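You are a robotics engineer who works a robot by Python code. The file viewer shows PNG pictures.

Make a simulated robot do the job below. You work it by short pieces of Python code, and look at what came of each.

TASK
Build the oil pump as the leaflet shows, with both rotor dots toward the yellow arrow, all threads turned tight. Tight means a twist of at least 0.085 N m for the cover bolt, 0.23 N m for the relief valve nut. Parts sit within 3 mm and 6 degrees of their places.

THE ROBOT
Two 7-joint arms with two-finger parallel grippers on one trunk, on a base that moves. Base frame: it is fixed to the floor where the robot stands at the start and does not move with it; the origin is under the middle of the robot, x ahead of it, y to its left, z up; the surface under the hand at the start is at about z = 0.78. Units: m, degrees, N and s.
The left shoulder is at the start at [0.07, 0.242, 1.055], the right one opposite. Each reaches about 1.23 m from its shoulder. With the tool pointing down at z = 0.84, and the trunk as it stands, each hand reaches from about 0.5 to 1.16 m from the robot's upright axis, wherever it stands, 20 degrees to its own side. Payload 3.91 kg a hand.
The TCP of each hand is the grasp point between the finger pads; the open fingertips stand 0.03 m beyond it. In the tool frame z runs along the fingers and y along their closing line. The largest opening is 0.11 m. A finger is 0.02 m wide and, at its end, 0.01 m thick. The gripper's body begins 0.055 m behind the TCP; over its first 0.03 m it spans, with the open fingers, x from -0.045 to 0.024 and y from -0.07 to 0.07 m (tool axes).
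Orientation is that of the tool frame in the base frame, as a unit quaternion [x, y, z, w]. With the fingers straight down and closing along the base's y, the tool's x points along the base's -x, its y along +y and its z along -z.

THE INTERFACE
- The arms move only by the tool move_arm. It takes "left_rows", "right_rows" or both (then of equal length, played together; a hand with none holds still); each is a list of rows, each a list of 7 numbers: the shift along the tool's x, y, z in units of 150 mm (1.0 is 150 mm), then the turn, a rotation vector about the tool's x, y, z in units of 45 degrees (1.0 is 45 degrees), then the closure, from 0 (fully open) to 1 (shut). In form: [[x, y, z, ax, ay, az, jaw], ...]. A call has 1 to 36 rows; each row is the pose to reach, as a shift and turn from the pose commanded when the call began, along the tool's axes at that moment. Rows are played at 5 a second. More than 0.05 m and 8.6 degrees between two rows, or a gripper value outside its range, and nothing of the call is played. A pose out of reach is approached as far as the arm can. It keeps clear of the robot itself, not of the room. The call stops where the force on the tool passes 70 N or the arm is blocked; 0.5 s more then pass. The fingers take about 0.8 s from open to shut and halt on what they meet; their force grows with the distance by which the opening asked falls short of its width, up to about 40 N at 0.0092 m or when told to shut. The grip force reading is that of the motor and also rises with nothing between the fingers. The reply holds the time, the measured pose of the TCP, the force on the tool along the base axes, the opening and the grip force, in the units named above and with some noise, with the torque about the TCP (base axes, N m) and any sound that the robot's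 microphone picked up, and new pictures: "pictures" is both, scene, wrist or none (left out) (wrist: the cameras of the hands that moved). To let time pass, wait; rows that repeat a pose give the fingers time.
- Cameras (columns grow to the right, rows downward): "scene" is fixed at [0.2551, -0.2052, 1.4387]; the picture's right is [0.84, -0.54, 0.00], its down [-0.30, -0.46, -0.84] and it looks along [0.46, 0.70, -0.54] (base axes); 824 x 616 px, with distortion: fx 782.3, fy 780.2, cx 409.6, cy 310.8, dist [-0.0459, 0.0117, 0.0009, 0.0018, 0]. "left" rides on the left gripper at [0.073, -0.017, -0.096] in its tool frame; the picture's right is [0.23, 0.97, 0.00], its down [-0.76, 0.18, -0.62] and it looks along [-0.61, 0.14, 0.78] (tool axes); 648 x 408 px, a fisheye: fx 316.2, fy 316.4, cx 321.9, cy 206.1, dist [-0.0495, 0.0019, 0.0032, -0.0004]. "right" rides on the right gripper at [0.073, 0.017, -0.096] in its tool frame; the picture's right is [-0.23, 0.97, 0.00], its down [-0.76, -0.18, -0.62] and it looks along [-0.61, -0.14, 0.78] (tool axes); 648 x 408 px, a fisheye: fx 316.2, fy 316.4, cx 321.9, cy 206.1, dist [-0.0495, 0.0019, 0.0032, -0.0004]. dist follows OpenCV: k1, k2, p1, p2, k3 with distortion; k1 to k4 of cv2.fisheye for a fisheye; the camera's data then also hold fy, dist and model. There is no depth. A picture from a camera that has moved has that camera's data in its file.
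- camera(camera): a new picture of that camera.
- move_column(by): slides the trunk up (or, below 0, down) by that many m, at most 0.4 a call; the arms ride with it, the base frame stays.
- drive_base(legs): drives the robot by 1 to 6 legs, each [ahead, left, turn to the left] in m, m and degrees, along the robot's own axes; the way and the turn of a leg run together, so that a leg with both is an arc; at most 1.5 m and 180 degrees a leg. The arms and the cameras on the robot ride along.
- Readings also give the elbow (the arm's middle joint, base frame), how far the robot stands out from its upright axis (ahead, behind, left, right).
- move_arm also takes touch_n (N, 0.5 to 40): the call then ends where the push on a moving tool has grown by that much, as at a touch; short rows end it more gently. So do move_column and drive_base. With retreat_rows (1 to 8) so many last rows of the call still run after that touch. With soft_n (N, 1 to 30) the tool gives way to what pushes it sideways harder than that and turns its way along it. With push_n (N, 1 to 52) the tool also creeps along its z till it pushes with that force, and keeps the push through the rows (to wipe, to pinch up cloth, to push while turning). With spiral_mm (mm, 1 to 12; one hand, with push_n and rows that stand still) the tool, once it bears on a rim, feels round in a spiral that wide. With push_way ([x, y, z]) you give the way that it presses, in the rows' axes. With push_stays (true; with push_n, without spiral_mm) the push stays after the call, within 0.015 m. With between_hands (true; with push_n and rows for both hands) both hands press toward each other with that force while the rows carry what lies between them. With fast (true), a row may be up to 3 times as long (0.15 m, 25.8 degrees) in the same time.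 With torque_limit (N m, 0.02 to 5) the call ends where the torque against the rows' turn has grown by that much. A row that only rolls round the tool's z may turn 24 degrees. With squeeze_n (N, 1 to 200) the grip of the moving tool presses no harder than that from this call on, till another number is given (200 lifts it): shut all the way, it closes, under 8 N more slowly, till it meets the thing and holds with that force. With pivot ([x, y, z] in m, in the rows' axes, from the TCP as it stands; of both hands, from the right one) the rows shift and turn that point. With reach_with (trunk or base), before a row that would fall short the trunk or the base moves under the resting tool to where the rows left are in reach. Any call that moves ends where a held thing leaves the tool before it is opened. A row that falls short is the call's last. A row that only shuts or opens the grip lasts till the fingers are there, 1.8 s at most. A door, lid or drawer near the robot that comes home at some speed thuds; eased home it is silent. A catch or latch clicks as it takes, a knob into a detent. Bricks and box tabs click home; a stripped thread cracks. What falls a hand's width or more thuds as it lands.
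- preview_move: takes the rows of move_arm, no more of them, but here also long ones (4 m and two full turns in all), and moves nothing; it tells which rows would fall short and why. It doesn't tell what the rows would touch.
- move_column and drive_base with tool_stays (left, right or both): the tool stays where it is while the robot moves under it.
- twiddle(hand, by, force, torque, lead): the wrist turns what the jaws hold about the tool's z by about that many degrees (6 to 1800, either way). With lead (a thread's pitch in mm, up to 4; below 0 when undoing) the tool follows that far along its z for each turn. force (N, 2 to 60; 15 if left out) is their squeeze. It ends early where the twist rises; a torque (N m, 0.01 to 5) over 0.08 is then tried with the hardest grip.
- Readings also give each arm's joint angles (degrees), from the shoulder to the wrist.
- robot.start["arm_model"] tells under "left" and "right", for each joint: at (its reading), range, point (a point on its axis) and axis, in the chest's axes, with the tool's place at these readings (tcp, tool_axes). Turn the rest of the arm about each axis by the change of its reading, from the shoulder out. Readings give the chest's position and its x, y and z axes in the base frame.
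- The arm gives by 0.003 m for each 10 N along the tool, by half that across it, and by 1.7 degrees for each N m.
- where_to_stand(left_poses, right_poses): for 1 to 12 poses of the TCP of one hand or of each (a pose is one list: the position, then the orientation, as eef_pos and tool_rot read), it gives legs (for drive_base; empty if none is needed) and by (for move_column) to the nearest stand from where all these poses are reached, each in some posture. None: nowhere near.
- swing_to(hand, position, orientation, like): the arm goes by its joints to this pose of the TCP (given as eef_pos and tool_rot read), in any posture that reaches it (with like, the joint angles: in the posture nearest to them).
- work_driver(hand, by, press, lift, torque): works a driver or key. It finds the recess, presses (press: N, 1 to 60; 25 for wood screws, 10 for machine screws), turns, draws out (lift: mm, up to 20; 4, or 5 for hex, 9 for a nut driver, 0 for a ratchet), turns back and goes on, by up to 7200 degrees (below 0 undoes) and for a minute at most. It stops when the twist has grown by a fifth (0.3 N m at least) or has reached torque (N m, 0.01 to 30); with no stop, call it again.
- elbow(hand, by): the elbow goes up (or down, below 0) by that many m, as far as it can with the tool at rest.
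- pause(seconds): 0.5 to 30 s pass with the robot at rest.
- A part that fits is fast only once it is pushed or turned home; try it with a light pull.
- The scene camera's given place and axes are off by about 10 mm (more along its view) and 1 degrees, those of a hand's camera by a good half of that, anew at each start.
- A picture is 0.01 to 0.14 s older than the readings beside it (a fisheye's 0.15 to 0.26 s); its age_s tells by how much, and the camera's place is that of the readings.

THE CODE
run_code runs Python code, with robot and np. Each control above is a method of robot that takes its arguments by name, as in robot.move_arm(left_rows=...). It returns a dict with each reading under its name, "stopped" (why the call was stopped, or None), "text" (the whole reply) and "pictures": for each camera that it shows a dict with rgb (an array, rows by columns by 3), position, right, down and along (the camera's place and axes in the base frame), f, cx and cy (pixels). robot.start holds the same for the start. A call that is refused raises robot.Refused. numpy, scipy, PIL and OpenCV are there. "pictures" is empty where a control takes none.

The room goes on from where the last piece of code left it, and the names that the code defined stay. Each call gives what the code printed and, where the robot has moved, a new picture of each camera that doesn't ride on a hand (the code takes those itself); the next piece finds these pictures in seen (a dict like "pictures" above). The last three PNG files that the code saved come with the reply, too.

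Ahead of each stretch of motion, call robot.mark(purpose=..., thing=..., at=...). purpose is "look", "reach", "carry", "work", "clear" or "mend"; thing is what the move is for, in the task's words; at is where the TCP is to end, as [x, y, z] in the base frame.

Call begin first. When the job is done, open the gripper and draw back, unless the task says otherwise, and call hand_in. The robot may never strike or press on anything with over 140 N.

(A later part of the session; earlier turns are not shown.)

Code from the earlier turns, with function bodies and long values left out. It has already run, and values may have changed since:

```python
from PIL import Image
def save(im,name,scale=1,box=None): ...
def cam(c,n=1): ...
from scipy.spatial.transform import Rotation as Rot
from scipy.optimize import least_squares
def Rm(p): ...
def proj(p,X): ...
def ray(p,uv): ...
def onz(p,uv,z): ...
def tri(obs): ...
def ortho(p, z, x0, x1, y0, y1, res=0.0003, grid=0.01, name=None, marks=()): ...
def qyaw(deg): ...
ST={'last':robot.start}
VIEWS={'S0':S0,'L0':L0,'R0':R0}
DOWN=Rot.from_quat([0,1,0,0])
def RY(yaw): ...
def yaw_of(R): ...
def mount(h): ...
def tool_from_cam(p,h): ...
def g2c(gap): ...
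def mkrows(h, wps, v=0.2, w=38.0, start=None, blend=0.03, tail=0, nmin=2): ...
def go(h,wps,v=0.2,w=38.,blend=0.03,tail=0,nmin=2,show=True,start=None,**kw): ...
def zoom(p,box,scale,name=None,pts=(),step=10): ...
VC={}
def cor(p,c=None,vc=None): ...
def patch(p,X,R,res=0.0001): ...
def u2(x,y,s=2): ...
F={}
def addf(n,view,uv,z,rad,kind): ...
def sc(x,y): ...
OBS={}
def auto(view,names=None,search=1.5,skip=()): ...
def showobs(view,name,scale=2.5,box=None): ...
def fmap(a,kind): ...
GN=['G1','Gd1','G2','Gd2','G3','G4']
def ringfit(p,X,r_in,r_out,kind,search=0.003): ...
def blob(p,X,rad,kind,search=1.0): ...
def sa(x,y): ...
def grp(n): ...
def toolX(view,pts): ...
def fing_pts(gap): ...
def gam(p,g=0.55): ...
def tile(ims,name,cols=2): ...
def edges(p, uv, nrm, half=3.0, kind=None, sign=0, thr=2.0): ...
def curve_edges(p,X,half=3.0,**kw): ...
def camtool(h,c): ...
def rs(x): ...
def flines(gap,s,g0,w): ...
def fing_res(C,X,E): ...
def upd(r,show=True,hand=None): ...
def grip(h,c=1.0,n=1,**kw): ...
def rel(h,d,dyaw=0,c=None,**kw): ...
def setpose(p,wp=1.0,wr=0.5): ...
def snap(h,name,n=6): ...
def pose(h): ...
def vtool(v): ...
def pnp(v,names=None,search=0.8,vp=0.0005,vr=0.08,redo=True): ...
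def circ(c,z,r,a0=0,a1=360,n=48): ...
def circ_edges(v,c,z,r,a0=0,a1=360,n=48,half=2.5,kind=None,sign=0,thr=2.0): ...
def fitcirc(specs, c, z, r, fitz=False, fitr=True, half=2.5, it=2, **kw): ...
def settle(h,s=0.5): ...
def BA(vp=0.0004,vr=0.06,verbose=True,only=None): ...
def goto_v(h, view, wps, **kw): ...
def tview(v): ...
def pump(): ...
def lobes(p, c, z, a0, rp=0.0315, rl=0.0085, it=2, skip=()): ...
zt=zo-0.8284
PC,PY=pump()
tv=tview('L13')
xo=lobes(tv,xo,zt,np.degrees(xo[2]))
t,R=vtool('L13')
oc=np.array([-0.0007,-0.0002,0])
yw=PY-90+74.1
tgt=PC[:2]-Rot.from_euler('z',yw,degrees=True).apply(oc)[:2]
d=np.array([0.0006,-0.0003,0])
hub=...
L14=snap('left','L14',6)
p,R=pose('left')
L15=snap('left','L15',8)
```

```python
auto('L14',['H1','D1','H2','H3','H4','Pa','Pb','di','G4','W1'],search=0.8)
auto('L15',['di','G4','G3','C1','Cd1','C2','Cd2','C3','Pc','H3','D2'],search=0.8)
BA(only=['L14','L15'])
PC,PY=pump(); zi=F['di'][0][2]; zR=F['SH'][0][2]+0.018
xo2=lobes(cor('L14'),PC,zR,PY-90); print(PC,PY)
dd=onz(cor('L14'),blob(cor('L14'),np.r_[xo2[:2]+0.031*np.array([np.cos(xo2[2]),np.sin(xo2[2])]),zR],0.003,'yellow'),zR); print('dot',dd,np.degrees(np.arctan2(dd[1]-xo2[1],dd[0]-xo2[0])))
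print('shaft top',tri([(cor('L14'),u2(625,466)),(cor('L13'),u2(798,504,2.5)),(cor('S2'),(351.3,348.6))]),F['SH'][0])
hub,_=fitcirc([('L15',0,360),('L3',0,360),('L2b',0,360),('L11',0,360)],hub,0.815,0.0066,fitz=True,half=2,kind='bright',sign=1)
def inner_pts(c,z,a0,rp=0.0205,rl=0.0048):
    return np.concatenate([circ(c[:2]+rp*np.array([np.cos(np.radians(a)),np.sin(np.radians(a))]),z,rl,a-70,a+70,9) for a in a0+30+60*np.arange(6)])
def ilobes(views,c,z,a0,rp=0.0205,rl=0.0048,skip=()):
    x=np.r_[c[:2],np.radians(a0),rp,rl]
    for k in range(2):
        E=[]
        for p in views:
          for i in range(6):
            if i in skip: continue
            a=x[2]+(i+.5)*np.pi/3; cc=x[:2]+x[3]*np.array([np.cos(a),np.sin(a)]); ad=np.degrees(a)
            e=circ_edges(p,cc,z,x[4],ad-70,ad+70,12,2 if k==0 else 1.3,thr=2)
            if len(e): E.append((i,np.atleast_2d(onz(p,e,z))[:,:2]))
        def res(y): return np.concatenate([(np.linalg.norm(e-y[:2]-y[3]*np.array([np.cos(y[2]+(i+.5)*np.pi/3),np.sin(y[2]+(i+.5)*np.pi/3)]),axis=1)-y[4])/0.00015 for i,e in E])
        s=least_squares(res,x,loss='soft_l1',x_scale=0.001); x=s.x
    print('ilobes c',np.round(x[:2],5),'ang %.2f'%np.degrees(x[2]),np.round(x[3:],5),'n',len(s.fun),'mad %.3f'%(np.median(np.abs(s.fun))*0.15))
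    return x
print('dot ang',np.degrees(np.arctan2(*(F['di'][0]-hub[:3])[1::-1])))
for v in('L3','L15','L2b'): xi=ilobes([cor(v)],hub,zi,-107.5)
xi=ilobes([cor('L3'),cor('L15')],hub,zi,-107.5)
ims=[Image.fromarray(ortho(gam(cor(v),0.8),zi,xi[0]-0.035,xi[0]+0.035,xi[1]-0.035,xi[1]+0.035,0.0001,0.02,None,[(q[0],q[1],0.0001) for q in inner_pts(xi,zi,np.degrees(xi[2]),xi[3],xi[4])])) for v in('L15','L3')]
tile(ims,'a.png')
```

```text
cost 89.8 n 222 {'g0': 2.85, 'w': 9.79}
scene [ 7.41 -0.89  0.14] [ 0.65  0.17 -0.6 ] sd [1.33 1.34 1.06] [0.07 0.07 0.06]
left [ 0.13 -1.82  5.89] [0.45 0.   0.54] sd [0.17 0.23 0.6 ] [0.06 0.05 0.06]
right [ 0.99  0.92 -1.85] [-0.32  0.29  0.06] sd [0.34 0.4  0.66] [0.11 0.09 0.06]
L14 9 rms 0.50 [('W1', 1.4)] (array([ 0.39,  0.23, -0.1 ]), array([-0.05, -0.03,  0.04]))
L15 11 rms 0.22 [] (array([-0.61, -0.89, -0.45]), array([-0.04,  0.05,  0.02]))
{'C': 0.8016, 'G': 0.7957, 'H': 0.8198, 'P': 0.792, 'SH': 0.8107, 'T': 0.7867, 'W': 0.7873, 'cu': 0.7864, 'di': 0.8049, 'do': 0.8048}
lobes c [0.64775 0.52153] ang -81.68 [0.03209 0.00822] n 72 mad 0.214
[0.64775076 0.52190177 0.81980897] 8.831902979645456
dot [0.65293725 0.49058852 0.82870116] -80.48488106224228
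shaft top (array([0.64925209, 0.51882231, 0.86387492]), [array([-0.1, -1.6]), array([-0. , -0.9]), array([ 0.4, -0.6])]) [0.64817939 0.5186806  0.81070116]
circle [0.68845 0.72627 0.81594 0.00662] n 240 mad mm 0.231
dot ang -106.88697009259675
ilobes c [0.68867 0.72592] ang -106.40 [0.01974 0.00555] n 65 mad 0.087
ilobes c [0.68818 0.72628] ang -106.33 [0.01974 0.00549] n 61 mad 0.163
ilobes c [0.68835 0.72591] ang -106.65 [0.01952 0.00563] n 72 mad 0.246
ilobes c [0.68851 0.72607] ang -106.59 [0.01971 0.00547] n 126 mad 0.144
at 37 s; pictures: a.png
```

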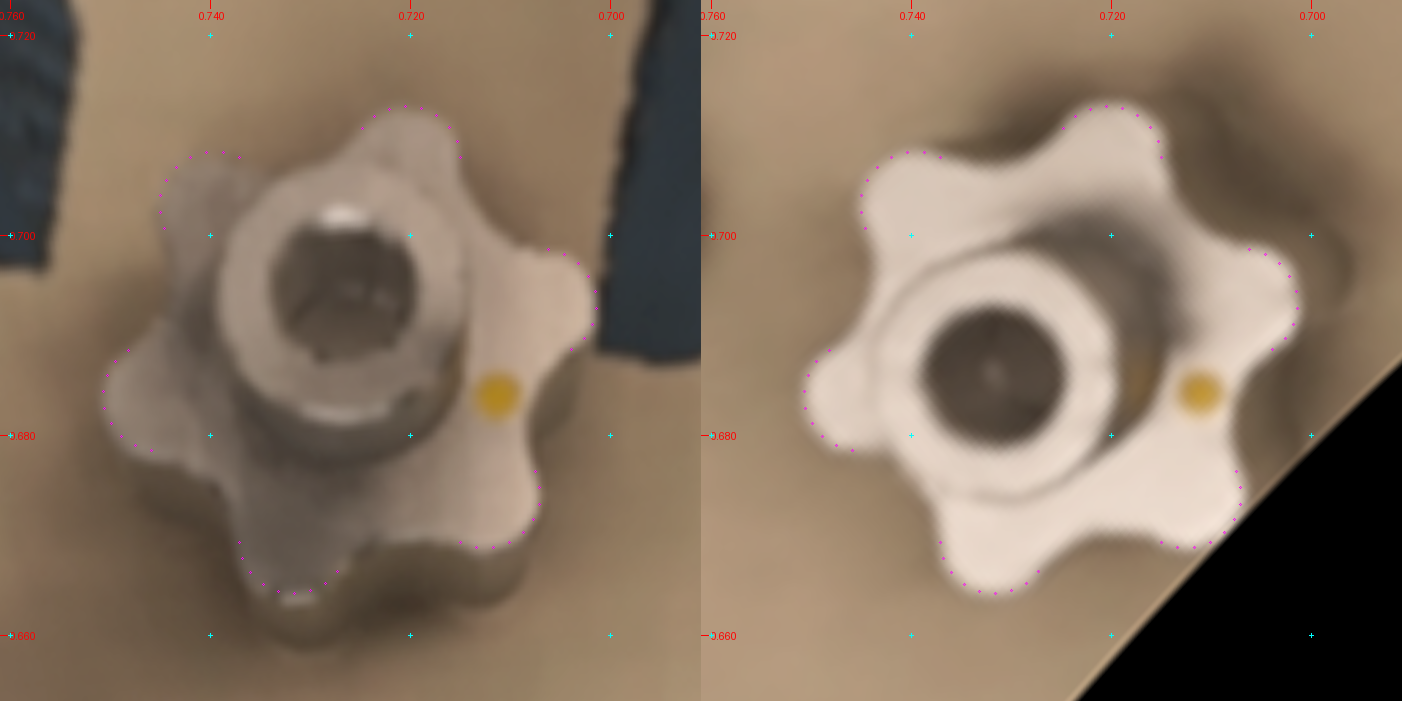

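```python
OBS.pop(('L14','W1'),None)
goto_v('left','L15',[([0.6884,0.7262,0.8368],-8,g2c(0.033))],v=0.06,tail=1)
p,R=pose('left')
assert np.linalg.norm(p-VC['L15'][:3]*-1-[0.6884,0.7262,0.8368])<0.0025
grip('left',1.0,squeeze_n=20)
L16=snap('left','L16',8); t,R=pnp('L16',['G4','G3','C1','Cd1','C2','Pc','H3','D2'])
tv=tview('L16'); zti=zi-t[2]; print('zti',zti)
xi_t=ilobes([tv],[0,0],zti,-106.5+8,0.0197,0.0055,skip=(5,0,2,3))
hb,_=fitcirc([(tv,0,360)],[0,0],zti+0.011,0.0066,half=2,kind='bright',sign=1)
print(R.inv().apply(np.r_[0.6884,0.7262,zi]-t))
zoom(gam(L16,0.8),(240,70,410,230),7,'a.png',np.r_[proj(tv,inner_pts(xi_t,zti,np.degrees(xi_t[2]),0.0197,0.0055)),proj(tv,circ(hb,hb[2],hb[3]))]);
```

```text
left t=38.5 [0.6882, 0.726, 0.8378] rpy [-0.13  0.22 -7.68] F [0.7, 0.6, 0.2] T [-0.01, 0.0, -0.01] gap 0.0328 gf 0.0 J [-35.2, 116.5, 18.4, 110.9, 104.1, -64.7, 22.5] stop: None
    ["left joints allow a turn about the tool's z of: [190.0, -170.0]"]
   true [0.6884 0.7261 0.8377] [-0.01  0.21 -7.67] rows 5
left t=39.3 [0.6882, 0.7262, 0.8378] rpy [ 0.21  0.24 -7.68] F [0.7, -0.2, -0.7] T [0.02, 0.03, 0.05] gap 0.0235 gf 19.9 J [-35.2, 116.5, 18.3, 110.9, 104.0, -64.7, 22.6] stop: None
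    ["left joints allow a turn about the tool's z of: [190.0, -170.0]"]
L16 pnp [ 0.33 -0.22 -0.09] [-0.08  0.01  0.03] {'G4': 0.2, 'G3': 0.1, 'C1': 0.4, 'Cd1': 0.2, 'C2': 0.3, 'Pc': 0.3, 'H3': 0.2, 'D2': 0.3} tool [0.6887 0.726  0.8375] [ 0.16  0.18 -7.67]
zti -0.03269139163544077
ilobes c [-0.00013 -0.00017] ang -98.85 [0.02036 0.00516] n 24 mad 0.106
circle [ 0.00025 -0.00022 -0.02169  0.00683] n 54 mad mm 0.317
[0.00019456 0.00007144 0.03269251]
at 39 s; pictures: scene, a.png
```

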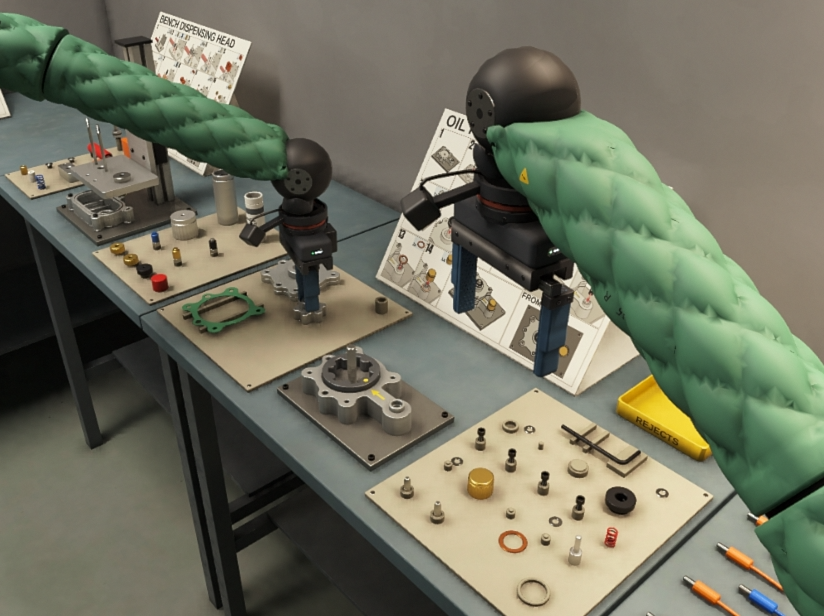

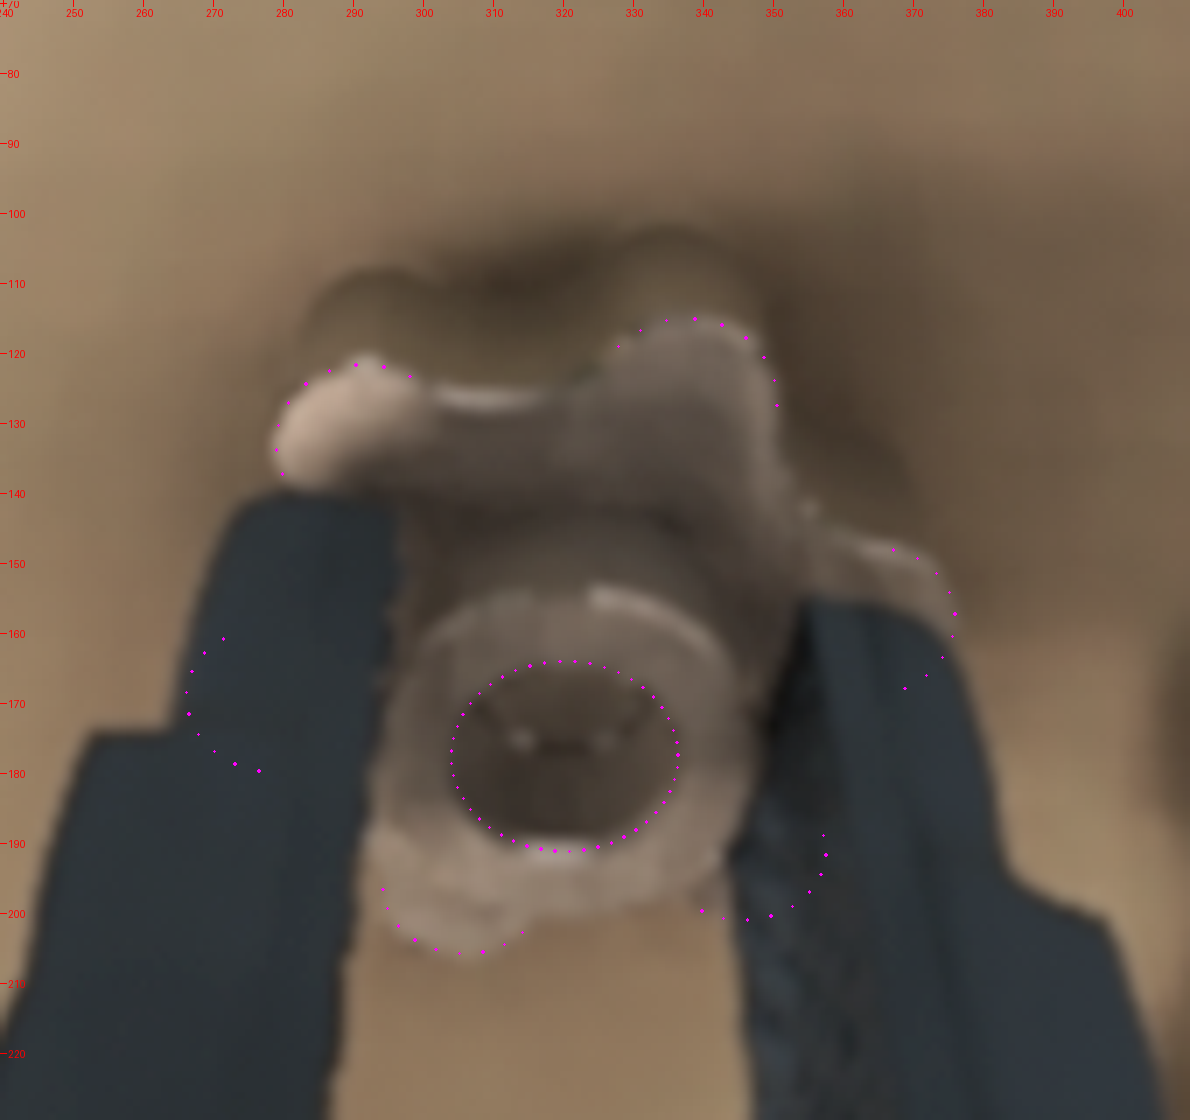

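```python
R2=snap('right','R2',12); S3=snap('scene','S3',12)
auto('R2',['H1','H2','H3','H4','D2','Pd','cu','W2','W3','W4','U4','C4'],search=0.8)
pnp('R2',['H1','H2','H3','H4','D2','Pd','cu','W2','W3','W4','U4'])
def cyl_sil(p,a,b,r,t0=0,t1=1,n=12):
    a=np.array(a);b=np.array(b); ax=(b-a)/np.linalg.norm(b-a); out=[]
    P=a+np.linspace(t0,t1,n)[:,None]*(b-a); d=p['position']-P; d-=np.outer(d@ax,ax); L=np.linalg.norm(d,axis=1)[:,None]; d/=L; s=np.cross(ax,d)
    for sg in(-1,1): out.append(P+r*(r/L*d+sg*np.sqrt(1-(r/L)**2)*s))
    return out
def fitcyl(specs,a,b,r,half=2.0,fitr=True,prior=0.003):
    x0=np.r_[a[:2],b[:2],r]; x=x0.copy()
    for k in range(2):
        E=[]
        for p,t0,t1,sides in specs:
            S=cyl_sil(p,np.r_[x[:2],a[2]],np.r_[x[2:4],b[2]],x[4],t0,t1)
            for sd in sides:
                e,ok,g=curve_edges(p,S[sd],half if k==0 else 1.3)
                if ok.any(): E.append((p,ray(p,e[ok])))
        def res(y):
            A=np.r_[y[:2],a[2]];B=np.r_[y[2:4],b[2]]; out=[]
            for p,rr in E:
                n=np.cross(rr,B-A); n/=np.linalg.norm(n,axis=1)[:,None]; px=np.linalg.norm(A-p['position'])/p['f']
                out.append((np.abs(n@(A-p['position']))-y[4])/(0.25*px))
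            return np.r_[np.concatenate(out),(y[:4]-x0[:4])/prior,(y[4]-r)/(1 if fitr else 1e-6)]
        s=least_squares(res,x,loss='soft_l1',x_scale=0.001); x=s.x
    print('cyl',np.round(x,5),'n',len(s.fun)-5,'mad',round(np.median(np.abs(s.fun[:-5]))*0.25,2),'px')
    return x
SH=F['SH'][0]; a=SH.copy(); b=np.r_[SH[:2],0.865]
sp=[(cor('L14'),0.1,0.9,(0,1)),(cor('L13'),0.1,0.9,(0,1)),(cor('S3'),0.25,0.9,(0,1)),(cor('R2'),0.3,0.9,(0,1))]
xs=fitcyl(sp,a,b,0.006); fitcyl(sp[:3],a,b,0.006); fitcyl([sp[0],sp[3]],a,b,0.006)
tp,E=fitcirc([('L14',-80,80),('L13',-80,80)],xs[2:4],0.864,0.0058,fitz=True,fitr=False,half=2)
ims=[]
for v,sc_ in(('L14',7),('L13',7),('S3',14),('R2',14)):
    p=cor(v); u=proj(p,(a+b)/2).astype(int); w=int(350/sc_)
    ims.append(zoom(gam(p,0.8),(u[0]-w,u[1]-w+8,u[0]+w,u[1]+w+8),sc_,None,np.r_[proj(p,np.concatenate(cyl_sil(p,np.r_[xs[:2],a[2]],np.r_[xs[2:4],b[2]],xs[4]))),proj(p,circ(xs[2:4],0.865,0.005,n=16))]))
tile(ims,'a.png')
```

```text
R2 pnp [-0.17 -0.17  0.34] [ 0.   -0.02 -0.05] {'H1': 0.2, 'H3': 0.1, 'H4': 0.2, 'D2': 0.6, 'Pd': 0.1, 'cu': 0.3, 'W2': 0.4, 'W3': 0.2, 'W4': 0.1, 'U4': 0.1} tool [0.6602 0.2448 1.0632] [-0.13  0.1  -0.25]
cyl [0.6476  0.51859 0.64787 0.51874 0.0059 ] n 83 mad 0.21 px
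cyl [0.64742 0.51858 0.64805 0.51876 0.0059 ] n 63 mad 0.21 px
cyl [0.64828 0.51866 0.64731 0.51867 0.00587] n 41 mad 0.21 px
circle [0.65642 0.51905 0.85496 0.0058 ] n 14 mad mm 0.280
at 39 s; pictures: a.png
```

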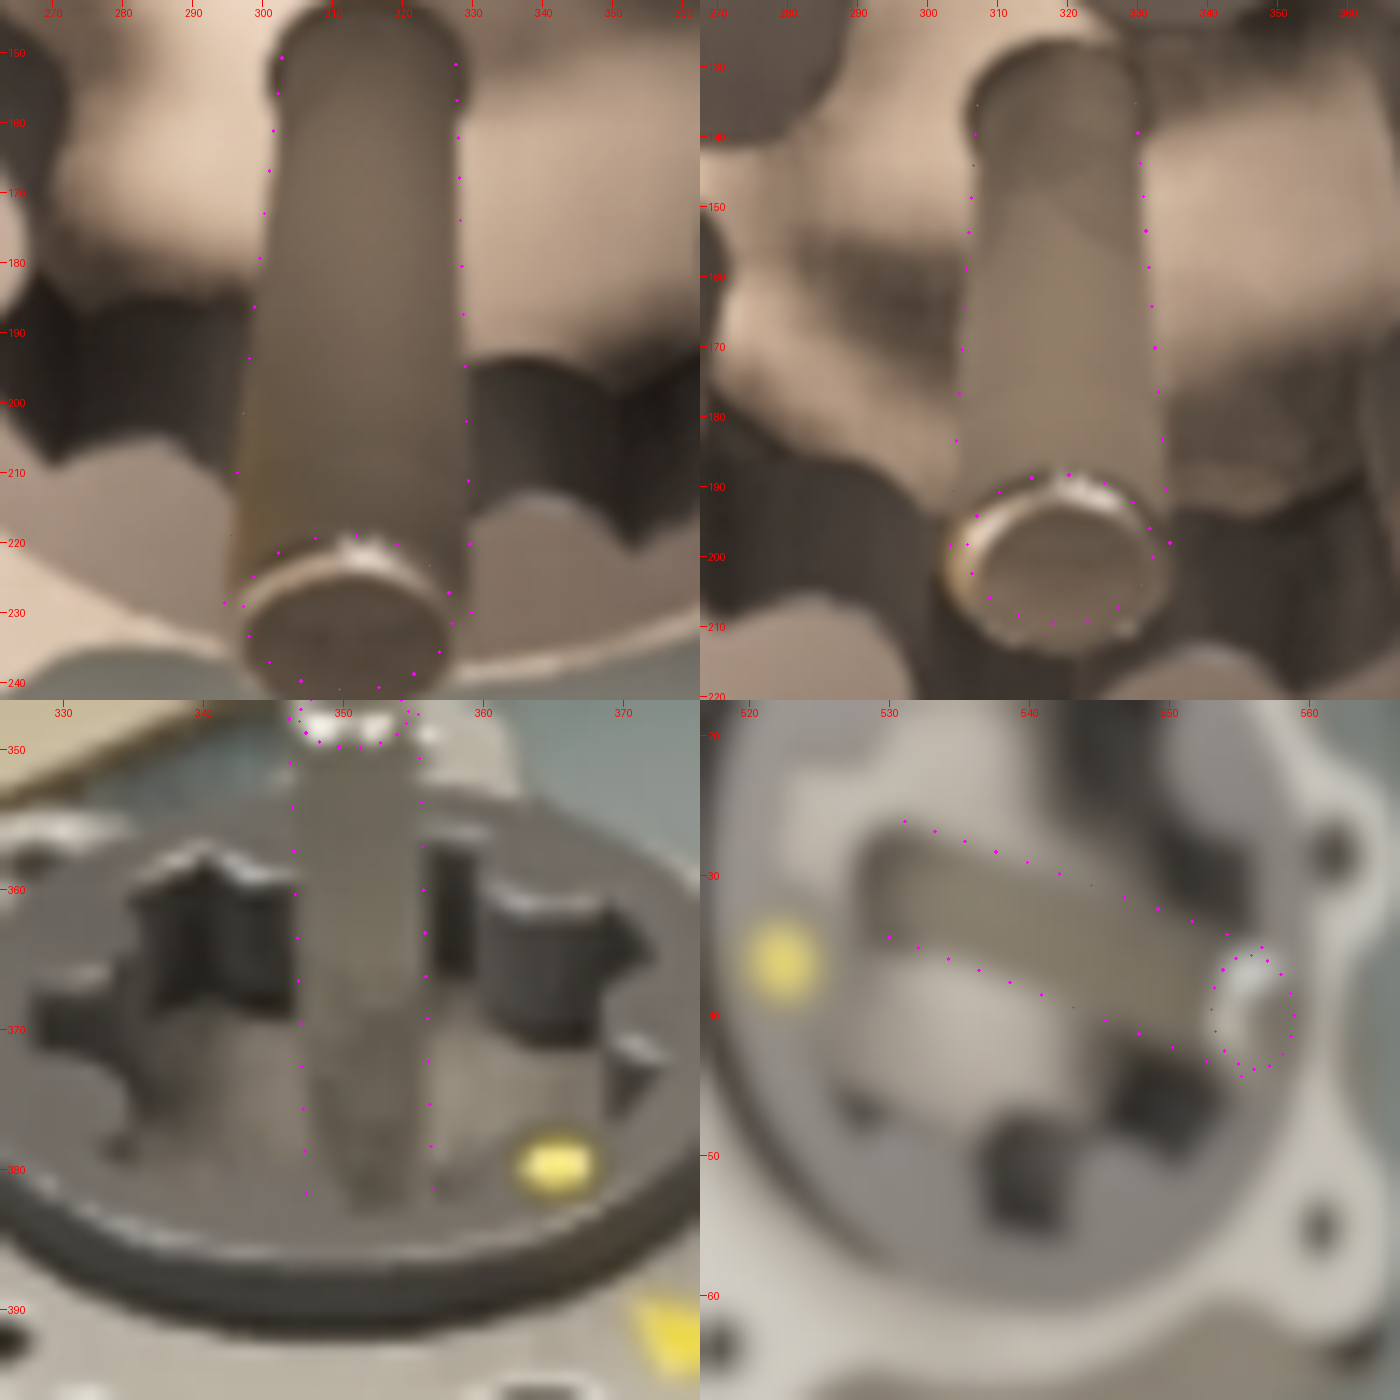

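```python
SHX=np.array([0.6482,0.5187]); yw=17.8
robot.mark(purpose='carry',thing='inner rotor',at=[0.6482,0.5187,0.8615])
p,R=pose('left')
go('left',[(p+[0,0,0.06],R),([0.660,0.58,0.94],12),(np.r_[SHX,0.938],yw),(np.r_[SHX,0.9235],yw)],v=0.14,blend=0.02)
settle('left')
L17=snap('left','L17',8); t,R=pnp('L17',['H1','D1','H2','D2','H4','Pa','Pb','Pd','G4','G1','W2'])
tv=tview('L17'); xi_t=ilobes([tv],[0,0],zti,-98.85,0.0197,0.0055,skip=(5,0,2,3))
hb,_=fitcirc([(tv,0,360)],[0,0],zti+0.011,0.0066,half=2,kind='bright',sign=1)
showobs('L17','a.png')
```

```text
left t=42.4 [0.6452, 0.5179, 0.9215] rpy [-0.11  0.02 17.61] F [-0.1, -0.2, -2.8] T [0.02, 0.01, 0.02] gap 0.0235 gf 19.5 J [-32.8, 132.0, 26.1, 124.4, 112.7, -60.1, 67.8] stop: None
    ["left joints allow a turn about the tool's z of: [240.0, -110.0]"]
   true [0.6453 0.5181 0.9215] [-0.07 -0.07 17.6 ] rows 13
settled left [0.6459 0.5195 0.9222] [-0.07 -0.11 17.65] F [-0.2, 0.2, -2.7] T [0.0, 0.0, -0.02] gap 0.0235 19.4
L17 pnp [-0.06 -0.43 -0.72] [-0.01  0.03 -0.04] {'H1': 0.0, 'D1': 0.1, 'H2': 0.3, 'D2': 0.0, 'H4': 0.1, 'Pb': 0.2, 'Pd': 0.1, 'G4': 0.1, 'G1': 0.1, 'W2': 0.1} tool [0.6458 0.5191 0.9214] [-0.07 -0.07 17.61]
ilobes c [-0.00002 -0.00016] ang -99.12 [0.01967 0.00544] n 24 mad 0.103
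circle [ 0.00007 -0.00022 -0.02169  0.00633] n 49 mad mm 0.116
at 43 s; pictures: scene, a.png
```

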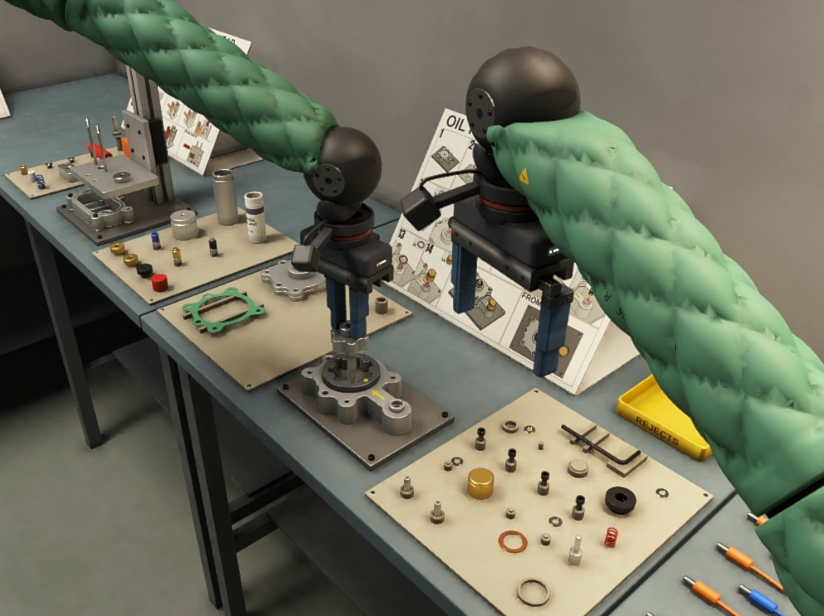

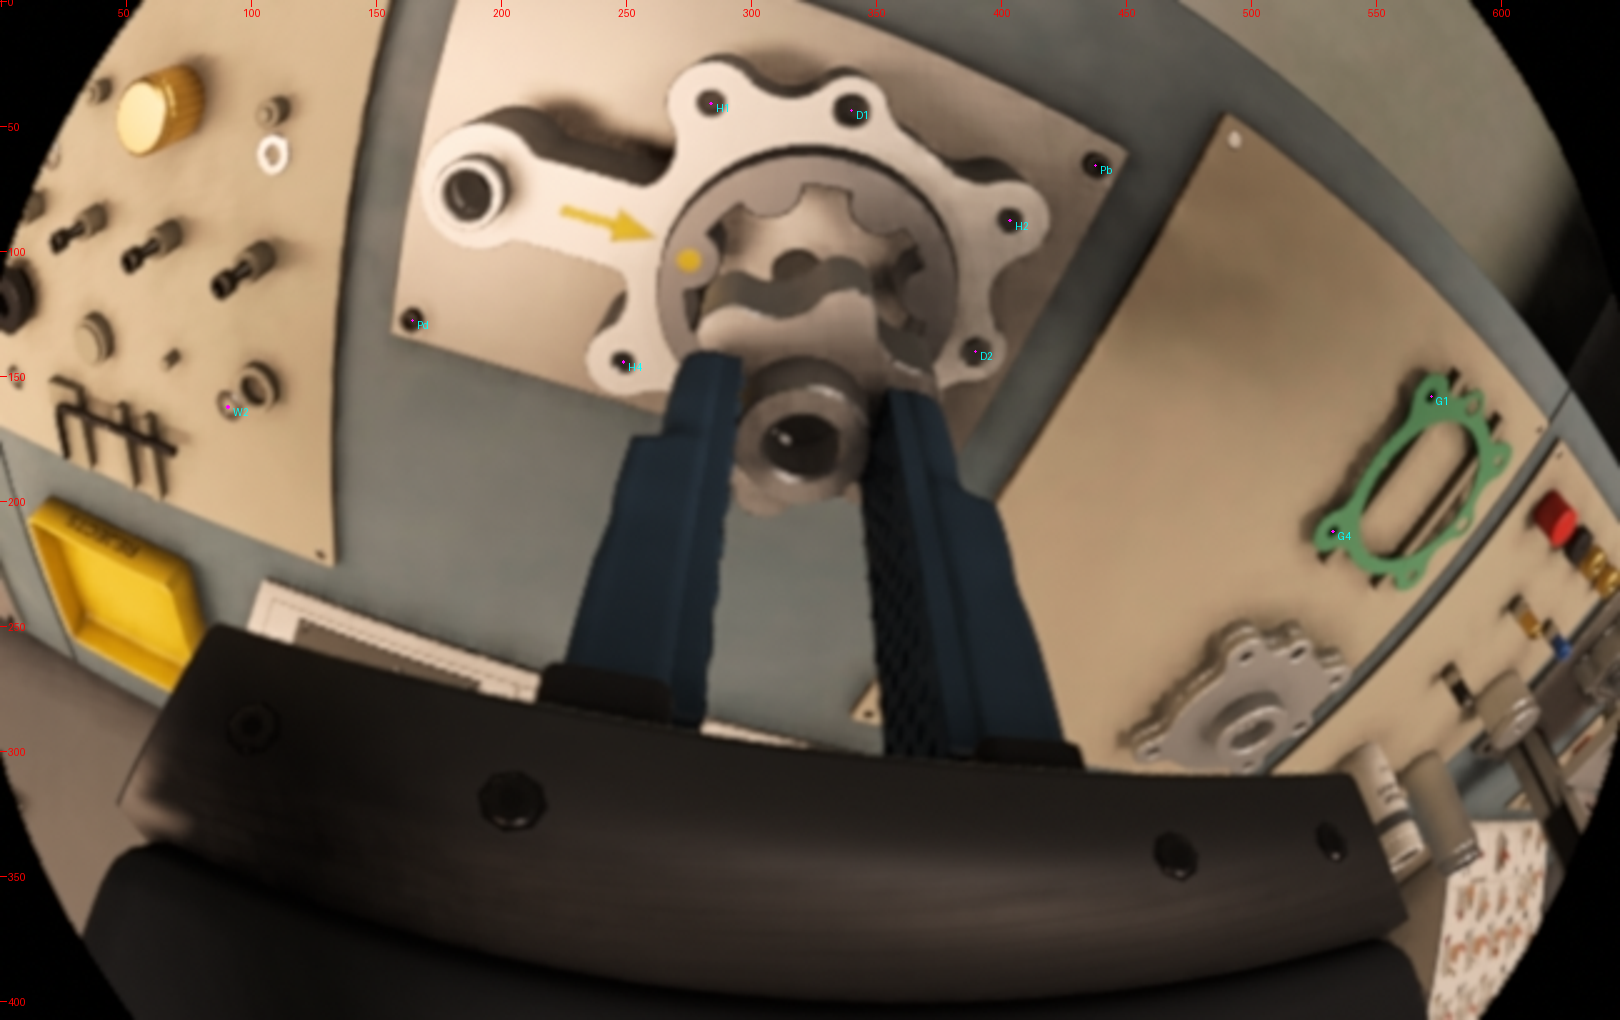

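```python
def mpose(h,view):
    # present tool pose in the map frame: reading plus the offset seen in the picture
    p,R=pose(h); t0,R0=tool_from_cam(VIEWS[view],h); t1,R1=vtool(view)
    return p+(t1-t0),(R1*R0.inv())*R
def align(h,view,pos,rot,tol=0.0006,tries=2,v=0.03,**kw):
    for i in range(tries):
        go(h,[(pos,rot)],v=v,tail=1,start=mpose(h,view),show=False,**kw)
        p,R=mpose(h,view); r=ST['last']
        print('align err mm',np.round((p-pos)*1e3,2),np.round((R*(rot if isinstance(rot,Rot) else RY(rot)).inv()).as_rotvec()*57.3,2),'F',r[h+'_ft_force'],r['stopped'])
        if np.linalg.norm((p-pos)[:2])<tol or r['stopped']: break
    return p
def down(h,view,pos,rot,touch=6,v=0.025,**kw):
    p,R=mpose(h,view); pos=np.array(pos,float)
    r=go(h,[(np.r_[pos[:2],p[2]-0.0015],rot),(pos,rot)],v=v,start=(p,R),touch_n=touch,blend=0.001,show=False,**kw)
    p,R=mpose(h,view)
    print('down to',np.round(p,4),np.round((R*DOWN.inv()).as_euler('xyz',degrees=True),2),'F',r[h+'_ft_force'],'T',r[h+'_ft_torque'],'gap',r[h+'_finger_gap'],'|',(r['stopped'] or '')[:75],[l for l in r['text'].split('\n') if 'sound' in l or 'heard' in l])
    return p
yw=17.9
align('left','L17',np.array([0.6482,0.5188,0.9197]),yw)
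robot.mark(purpose='work',thing='inner rotor',at=[0.6482,0.5188,0.8615])
p=down('left','L17',[0.6482,0.5188,0.858],yw,touch=7); print('rotor bottom',p[2]-0.0507)
```

```text
align err mm [ 2.2  -0.39  0.19] [-0.11  0.01  0.17] F [-0.7, 0.4, -1.9] None
align err mm [-0.79  0.04  1.21] [-0.09 -0.01  0.15] F [-0.1, 0.5, -2.4] None
down to [0.6475 0.519  0.8616] [ 0.13 -0.19 17.54] F [-1.0, 0.2, 0.1] T [-0.03, 0.02, -0.01] gap 0.0231 | stopped in row 15 (left hand): the force on the tool changed by as much as  []
rotor bottom 0.8108667134818762
at 48 s; pictures: scene
```

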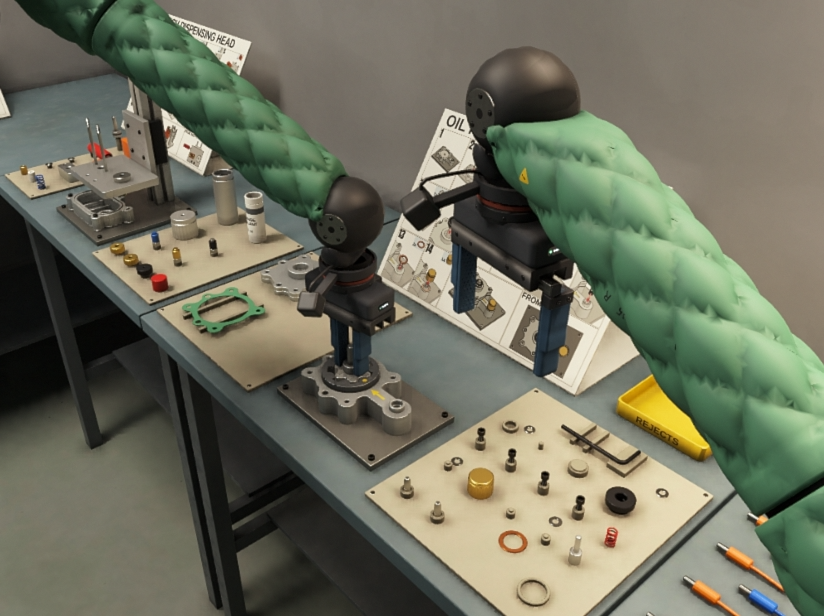

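```python
auto('L16',['G4','G3','C1','Cd1','C2','Pc','H3','D2'])
BA(only=['L16','L17','R2'])
PC,PY=pump(); zG=F['G1'][0][2]; GC=np.mean([F[n][0] for n in('G1','G2','G3','G4')],axis=0); print(PC,PY,GC)
for n in GN:
    d=F[n][0]-GC; print(n,round(np.hypot(*d[:2])*1e3,2),round(np.degrees(np.arctan2(d[1],d[0])),2))
for n in('H1','D1','H2','D2','H3','H4'):
    d=F[n][0]-PC; print(n,round(np.hypot(*d[:2])*1e3,2),round(np.degrees(np.arctan2(d[1],d[0])),2))
ims=[Image.fromarray(ortho(gam(cor(v),0.8),zG,GC[0]-0.07,GC[0]+0.07,GC[1]-0.07,GC[1]+0.07,0.0002,0.02,None,[(GC[0],GC[1],0.047),(GC[0],GC[1],0.039)])) for v in('L2b','L15','L6')]
ims.append(Image.fromarray(ortho(gam(cor('L7'),0.8),PC[2],PC[0]-0.07,PC[0]+0.07,PC[1]-0.07,PC[1]+0.07,0.0002,0.02,None,[(PC[0],PC[1],0.047),(PC[0],PC[1],0.039)])))
tile(ims,'a.png')
```

```text
cost 92.2 n 249 {'g0': 2.81, 'w': 9.78}
scene [ 7.75 -1.23  0.39] [ 0.64  0.15 -0.63] sd [1.22 1.27 1.02] [0.07 0.06 0.06]
left [ 0.12 -1.78  6.07] [0.49 0.01 0.51] sd [0.16 0.23 0.58] [0.06 0.05 0.05]
right [ 0.93  0.81 -2.  ] [-0.38  0.31  0.06] sd [0.29 0.37 0.63] [0.1  0.08 0.06]
L16 7 rms 0.21 [] (array([ 0.23, -0.15, -0.04]), array([-0.07,  0.01,  0.02]))
L17 10 rms 0.11 [] (array([-0.08, -0.31, -0.54]), array([-0.01,  0.02, -0.04]))
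R2 11 rms 0.24 [('D2', 0.6)] (array([-0.1 , -0.12,  0.25]), array([-0.  , -0.01, -0.03]))
{'C': 0.8016, 'G': 0.7956, 'H': 0.8198, 'P': 0.7921, 'SH': 0.8107, 'T': 0.7868, 'W': 0.7876, 'cu': 0.7867, 'di': 0.8048, 'do': 0.8048}
[0.64783108 0.52204911 0.81977354] 8.860485041086239 [0.57792643 0.8040779  0.79563998]
G1 55.15 -124.58
Gd1 48.6 -161.58
G2 55.05 142.45
Gd2 48.98 98.96
G3 55.14 55.55
G4 55.17 -37.54
H1 55.09 -124.64
D1 48.62 -161.7
H2 55.19 142.37
D2 48.87 99.08
H3 55.06 55.31
H4 55.14 -37.59
at 48 s; pictures: a.png
```

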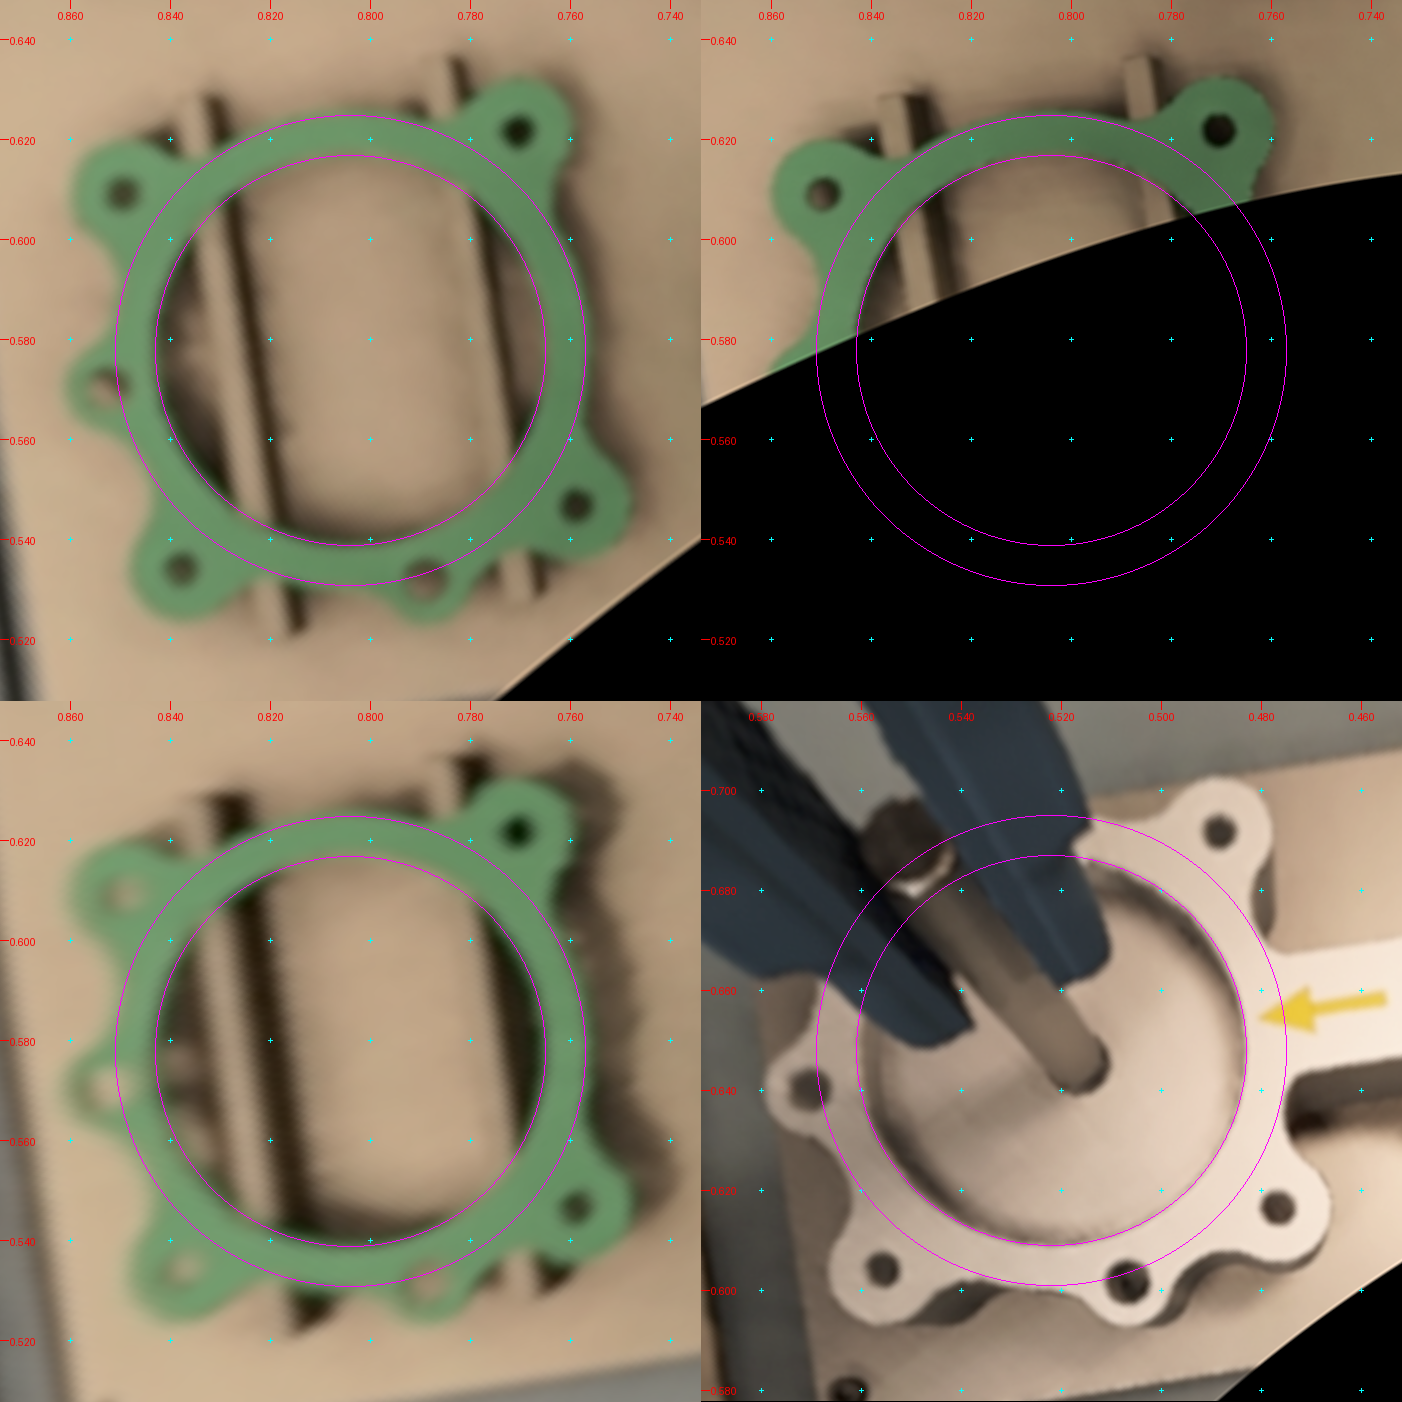

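```python
robot.mark(purpose='clear',thing='inner rotor',at=[0.6475,0.519,0.91])
grip('left',g2c(0.034))
L18=snap('left','L18',6)
GT=GC[:2]+0.00505*np.array([np.cos(np.radians(99)),np.sin(np.radians(99))])
robot.mark(purpose='reach',thing='gasket',at=[GT[0],GT[1],0.85])
p,R=pose('left')
go('left',[(p+[0,0,0.055],R,g2c(0.04)),([0.59,0.75,0.90],9,0.0),(np.r_[GT,0.85],8.9,0.0)],v=0.18,blend=0.02)
settle('left')
L19=snap('left','L19',8); S4=snap('scene','S4',10); R3=snap('right','R3',10)
save(L19,'l.png',2.5)
tile([zoom(gam(L18,0.8),(230,70,410,230),4),zoom(S4,(295,340,415,440),6),zoom(R3,(470,0,590,90),6),zoom(S4,(390,465,460,535),9)],'a.png')
```

```text
left t=49.4 [0.6478, 0.5201, 0.8619] rpy [ 0.1  -0.13 17.49] F [-1.5, -0.1, -0.3] T [0.02, -0.03, 0.01] gap 0.0339 gf 0.2 J [-38.1, 133.4, 24.4, 124.3, 107.9, -54.8, 70.2] stop: None
    ["left joints allow a turn about the tool's z of: [240.0, -110.0]"]
left t=52.2 [0.5768, 0.8093, 0.8489] rpy [-0.11  0.01  8.83] F [0.1, 0.4, 0.5] T [-0.05, 0.03, -0.02] gap 0.1095 gf 0.0 J [5.3, 105.4, -17.4, 118.0, 98.2, -72.1, 32.7] stop: None
    ["left joints allow a turn about the tool's z of: [200.0, -140.0]"]
   true [0.5768 0.8095 0.8488] [-0.08  0.01  8.8 ] rows 12
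settled left [0.5768 0.8098 0.849 ] [ 0.   -0.02  8.8 ] F [-0.4, -0.2, 0.1] T [-0.02, 0.0, 0.0] gap 0.1095 0.1
at 53 s; pictures: scene, l.png, a.png
```

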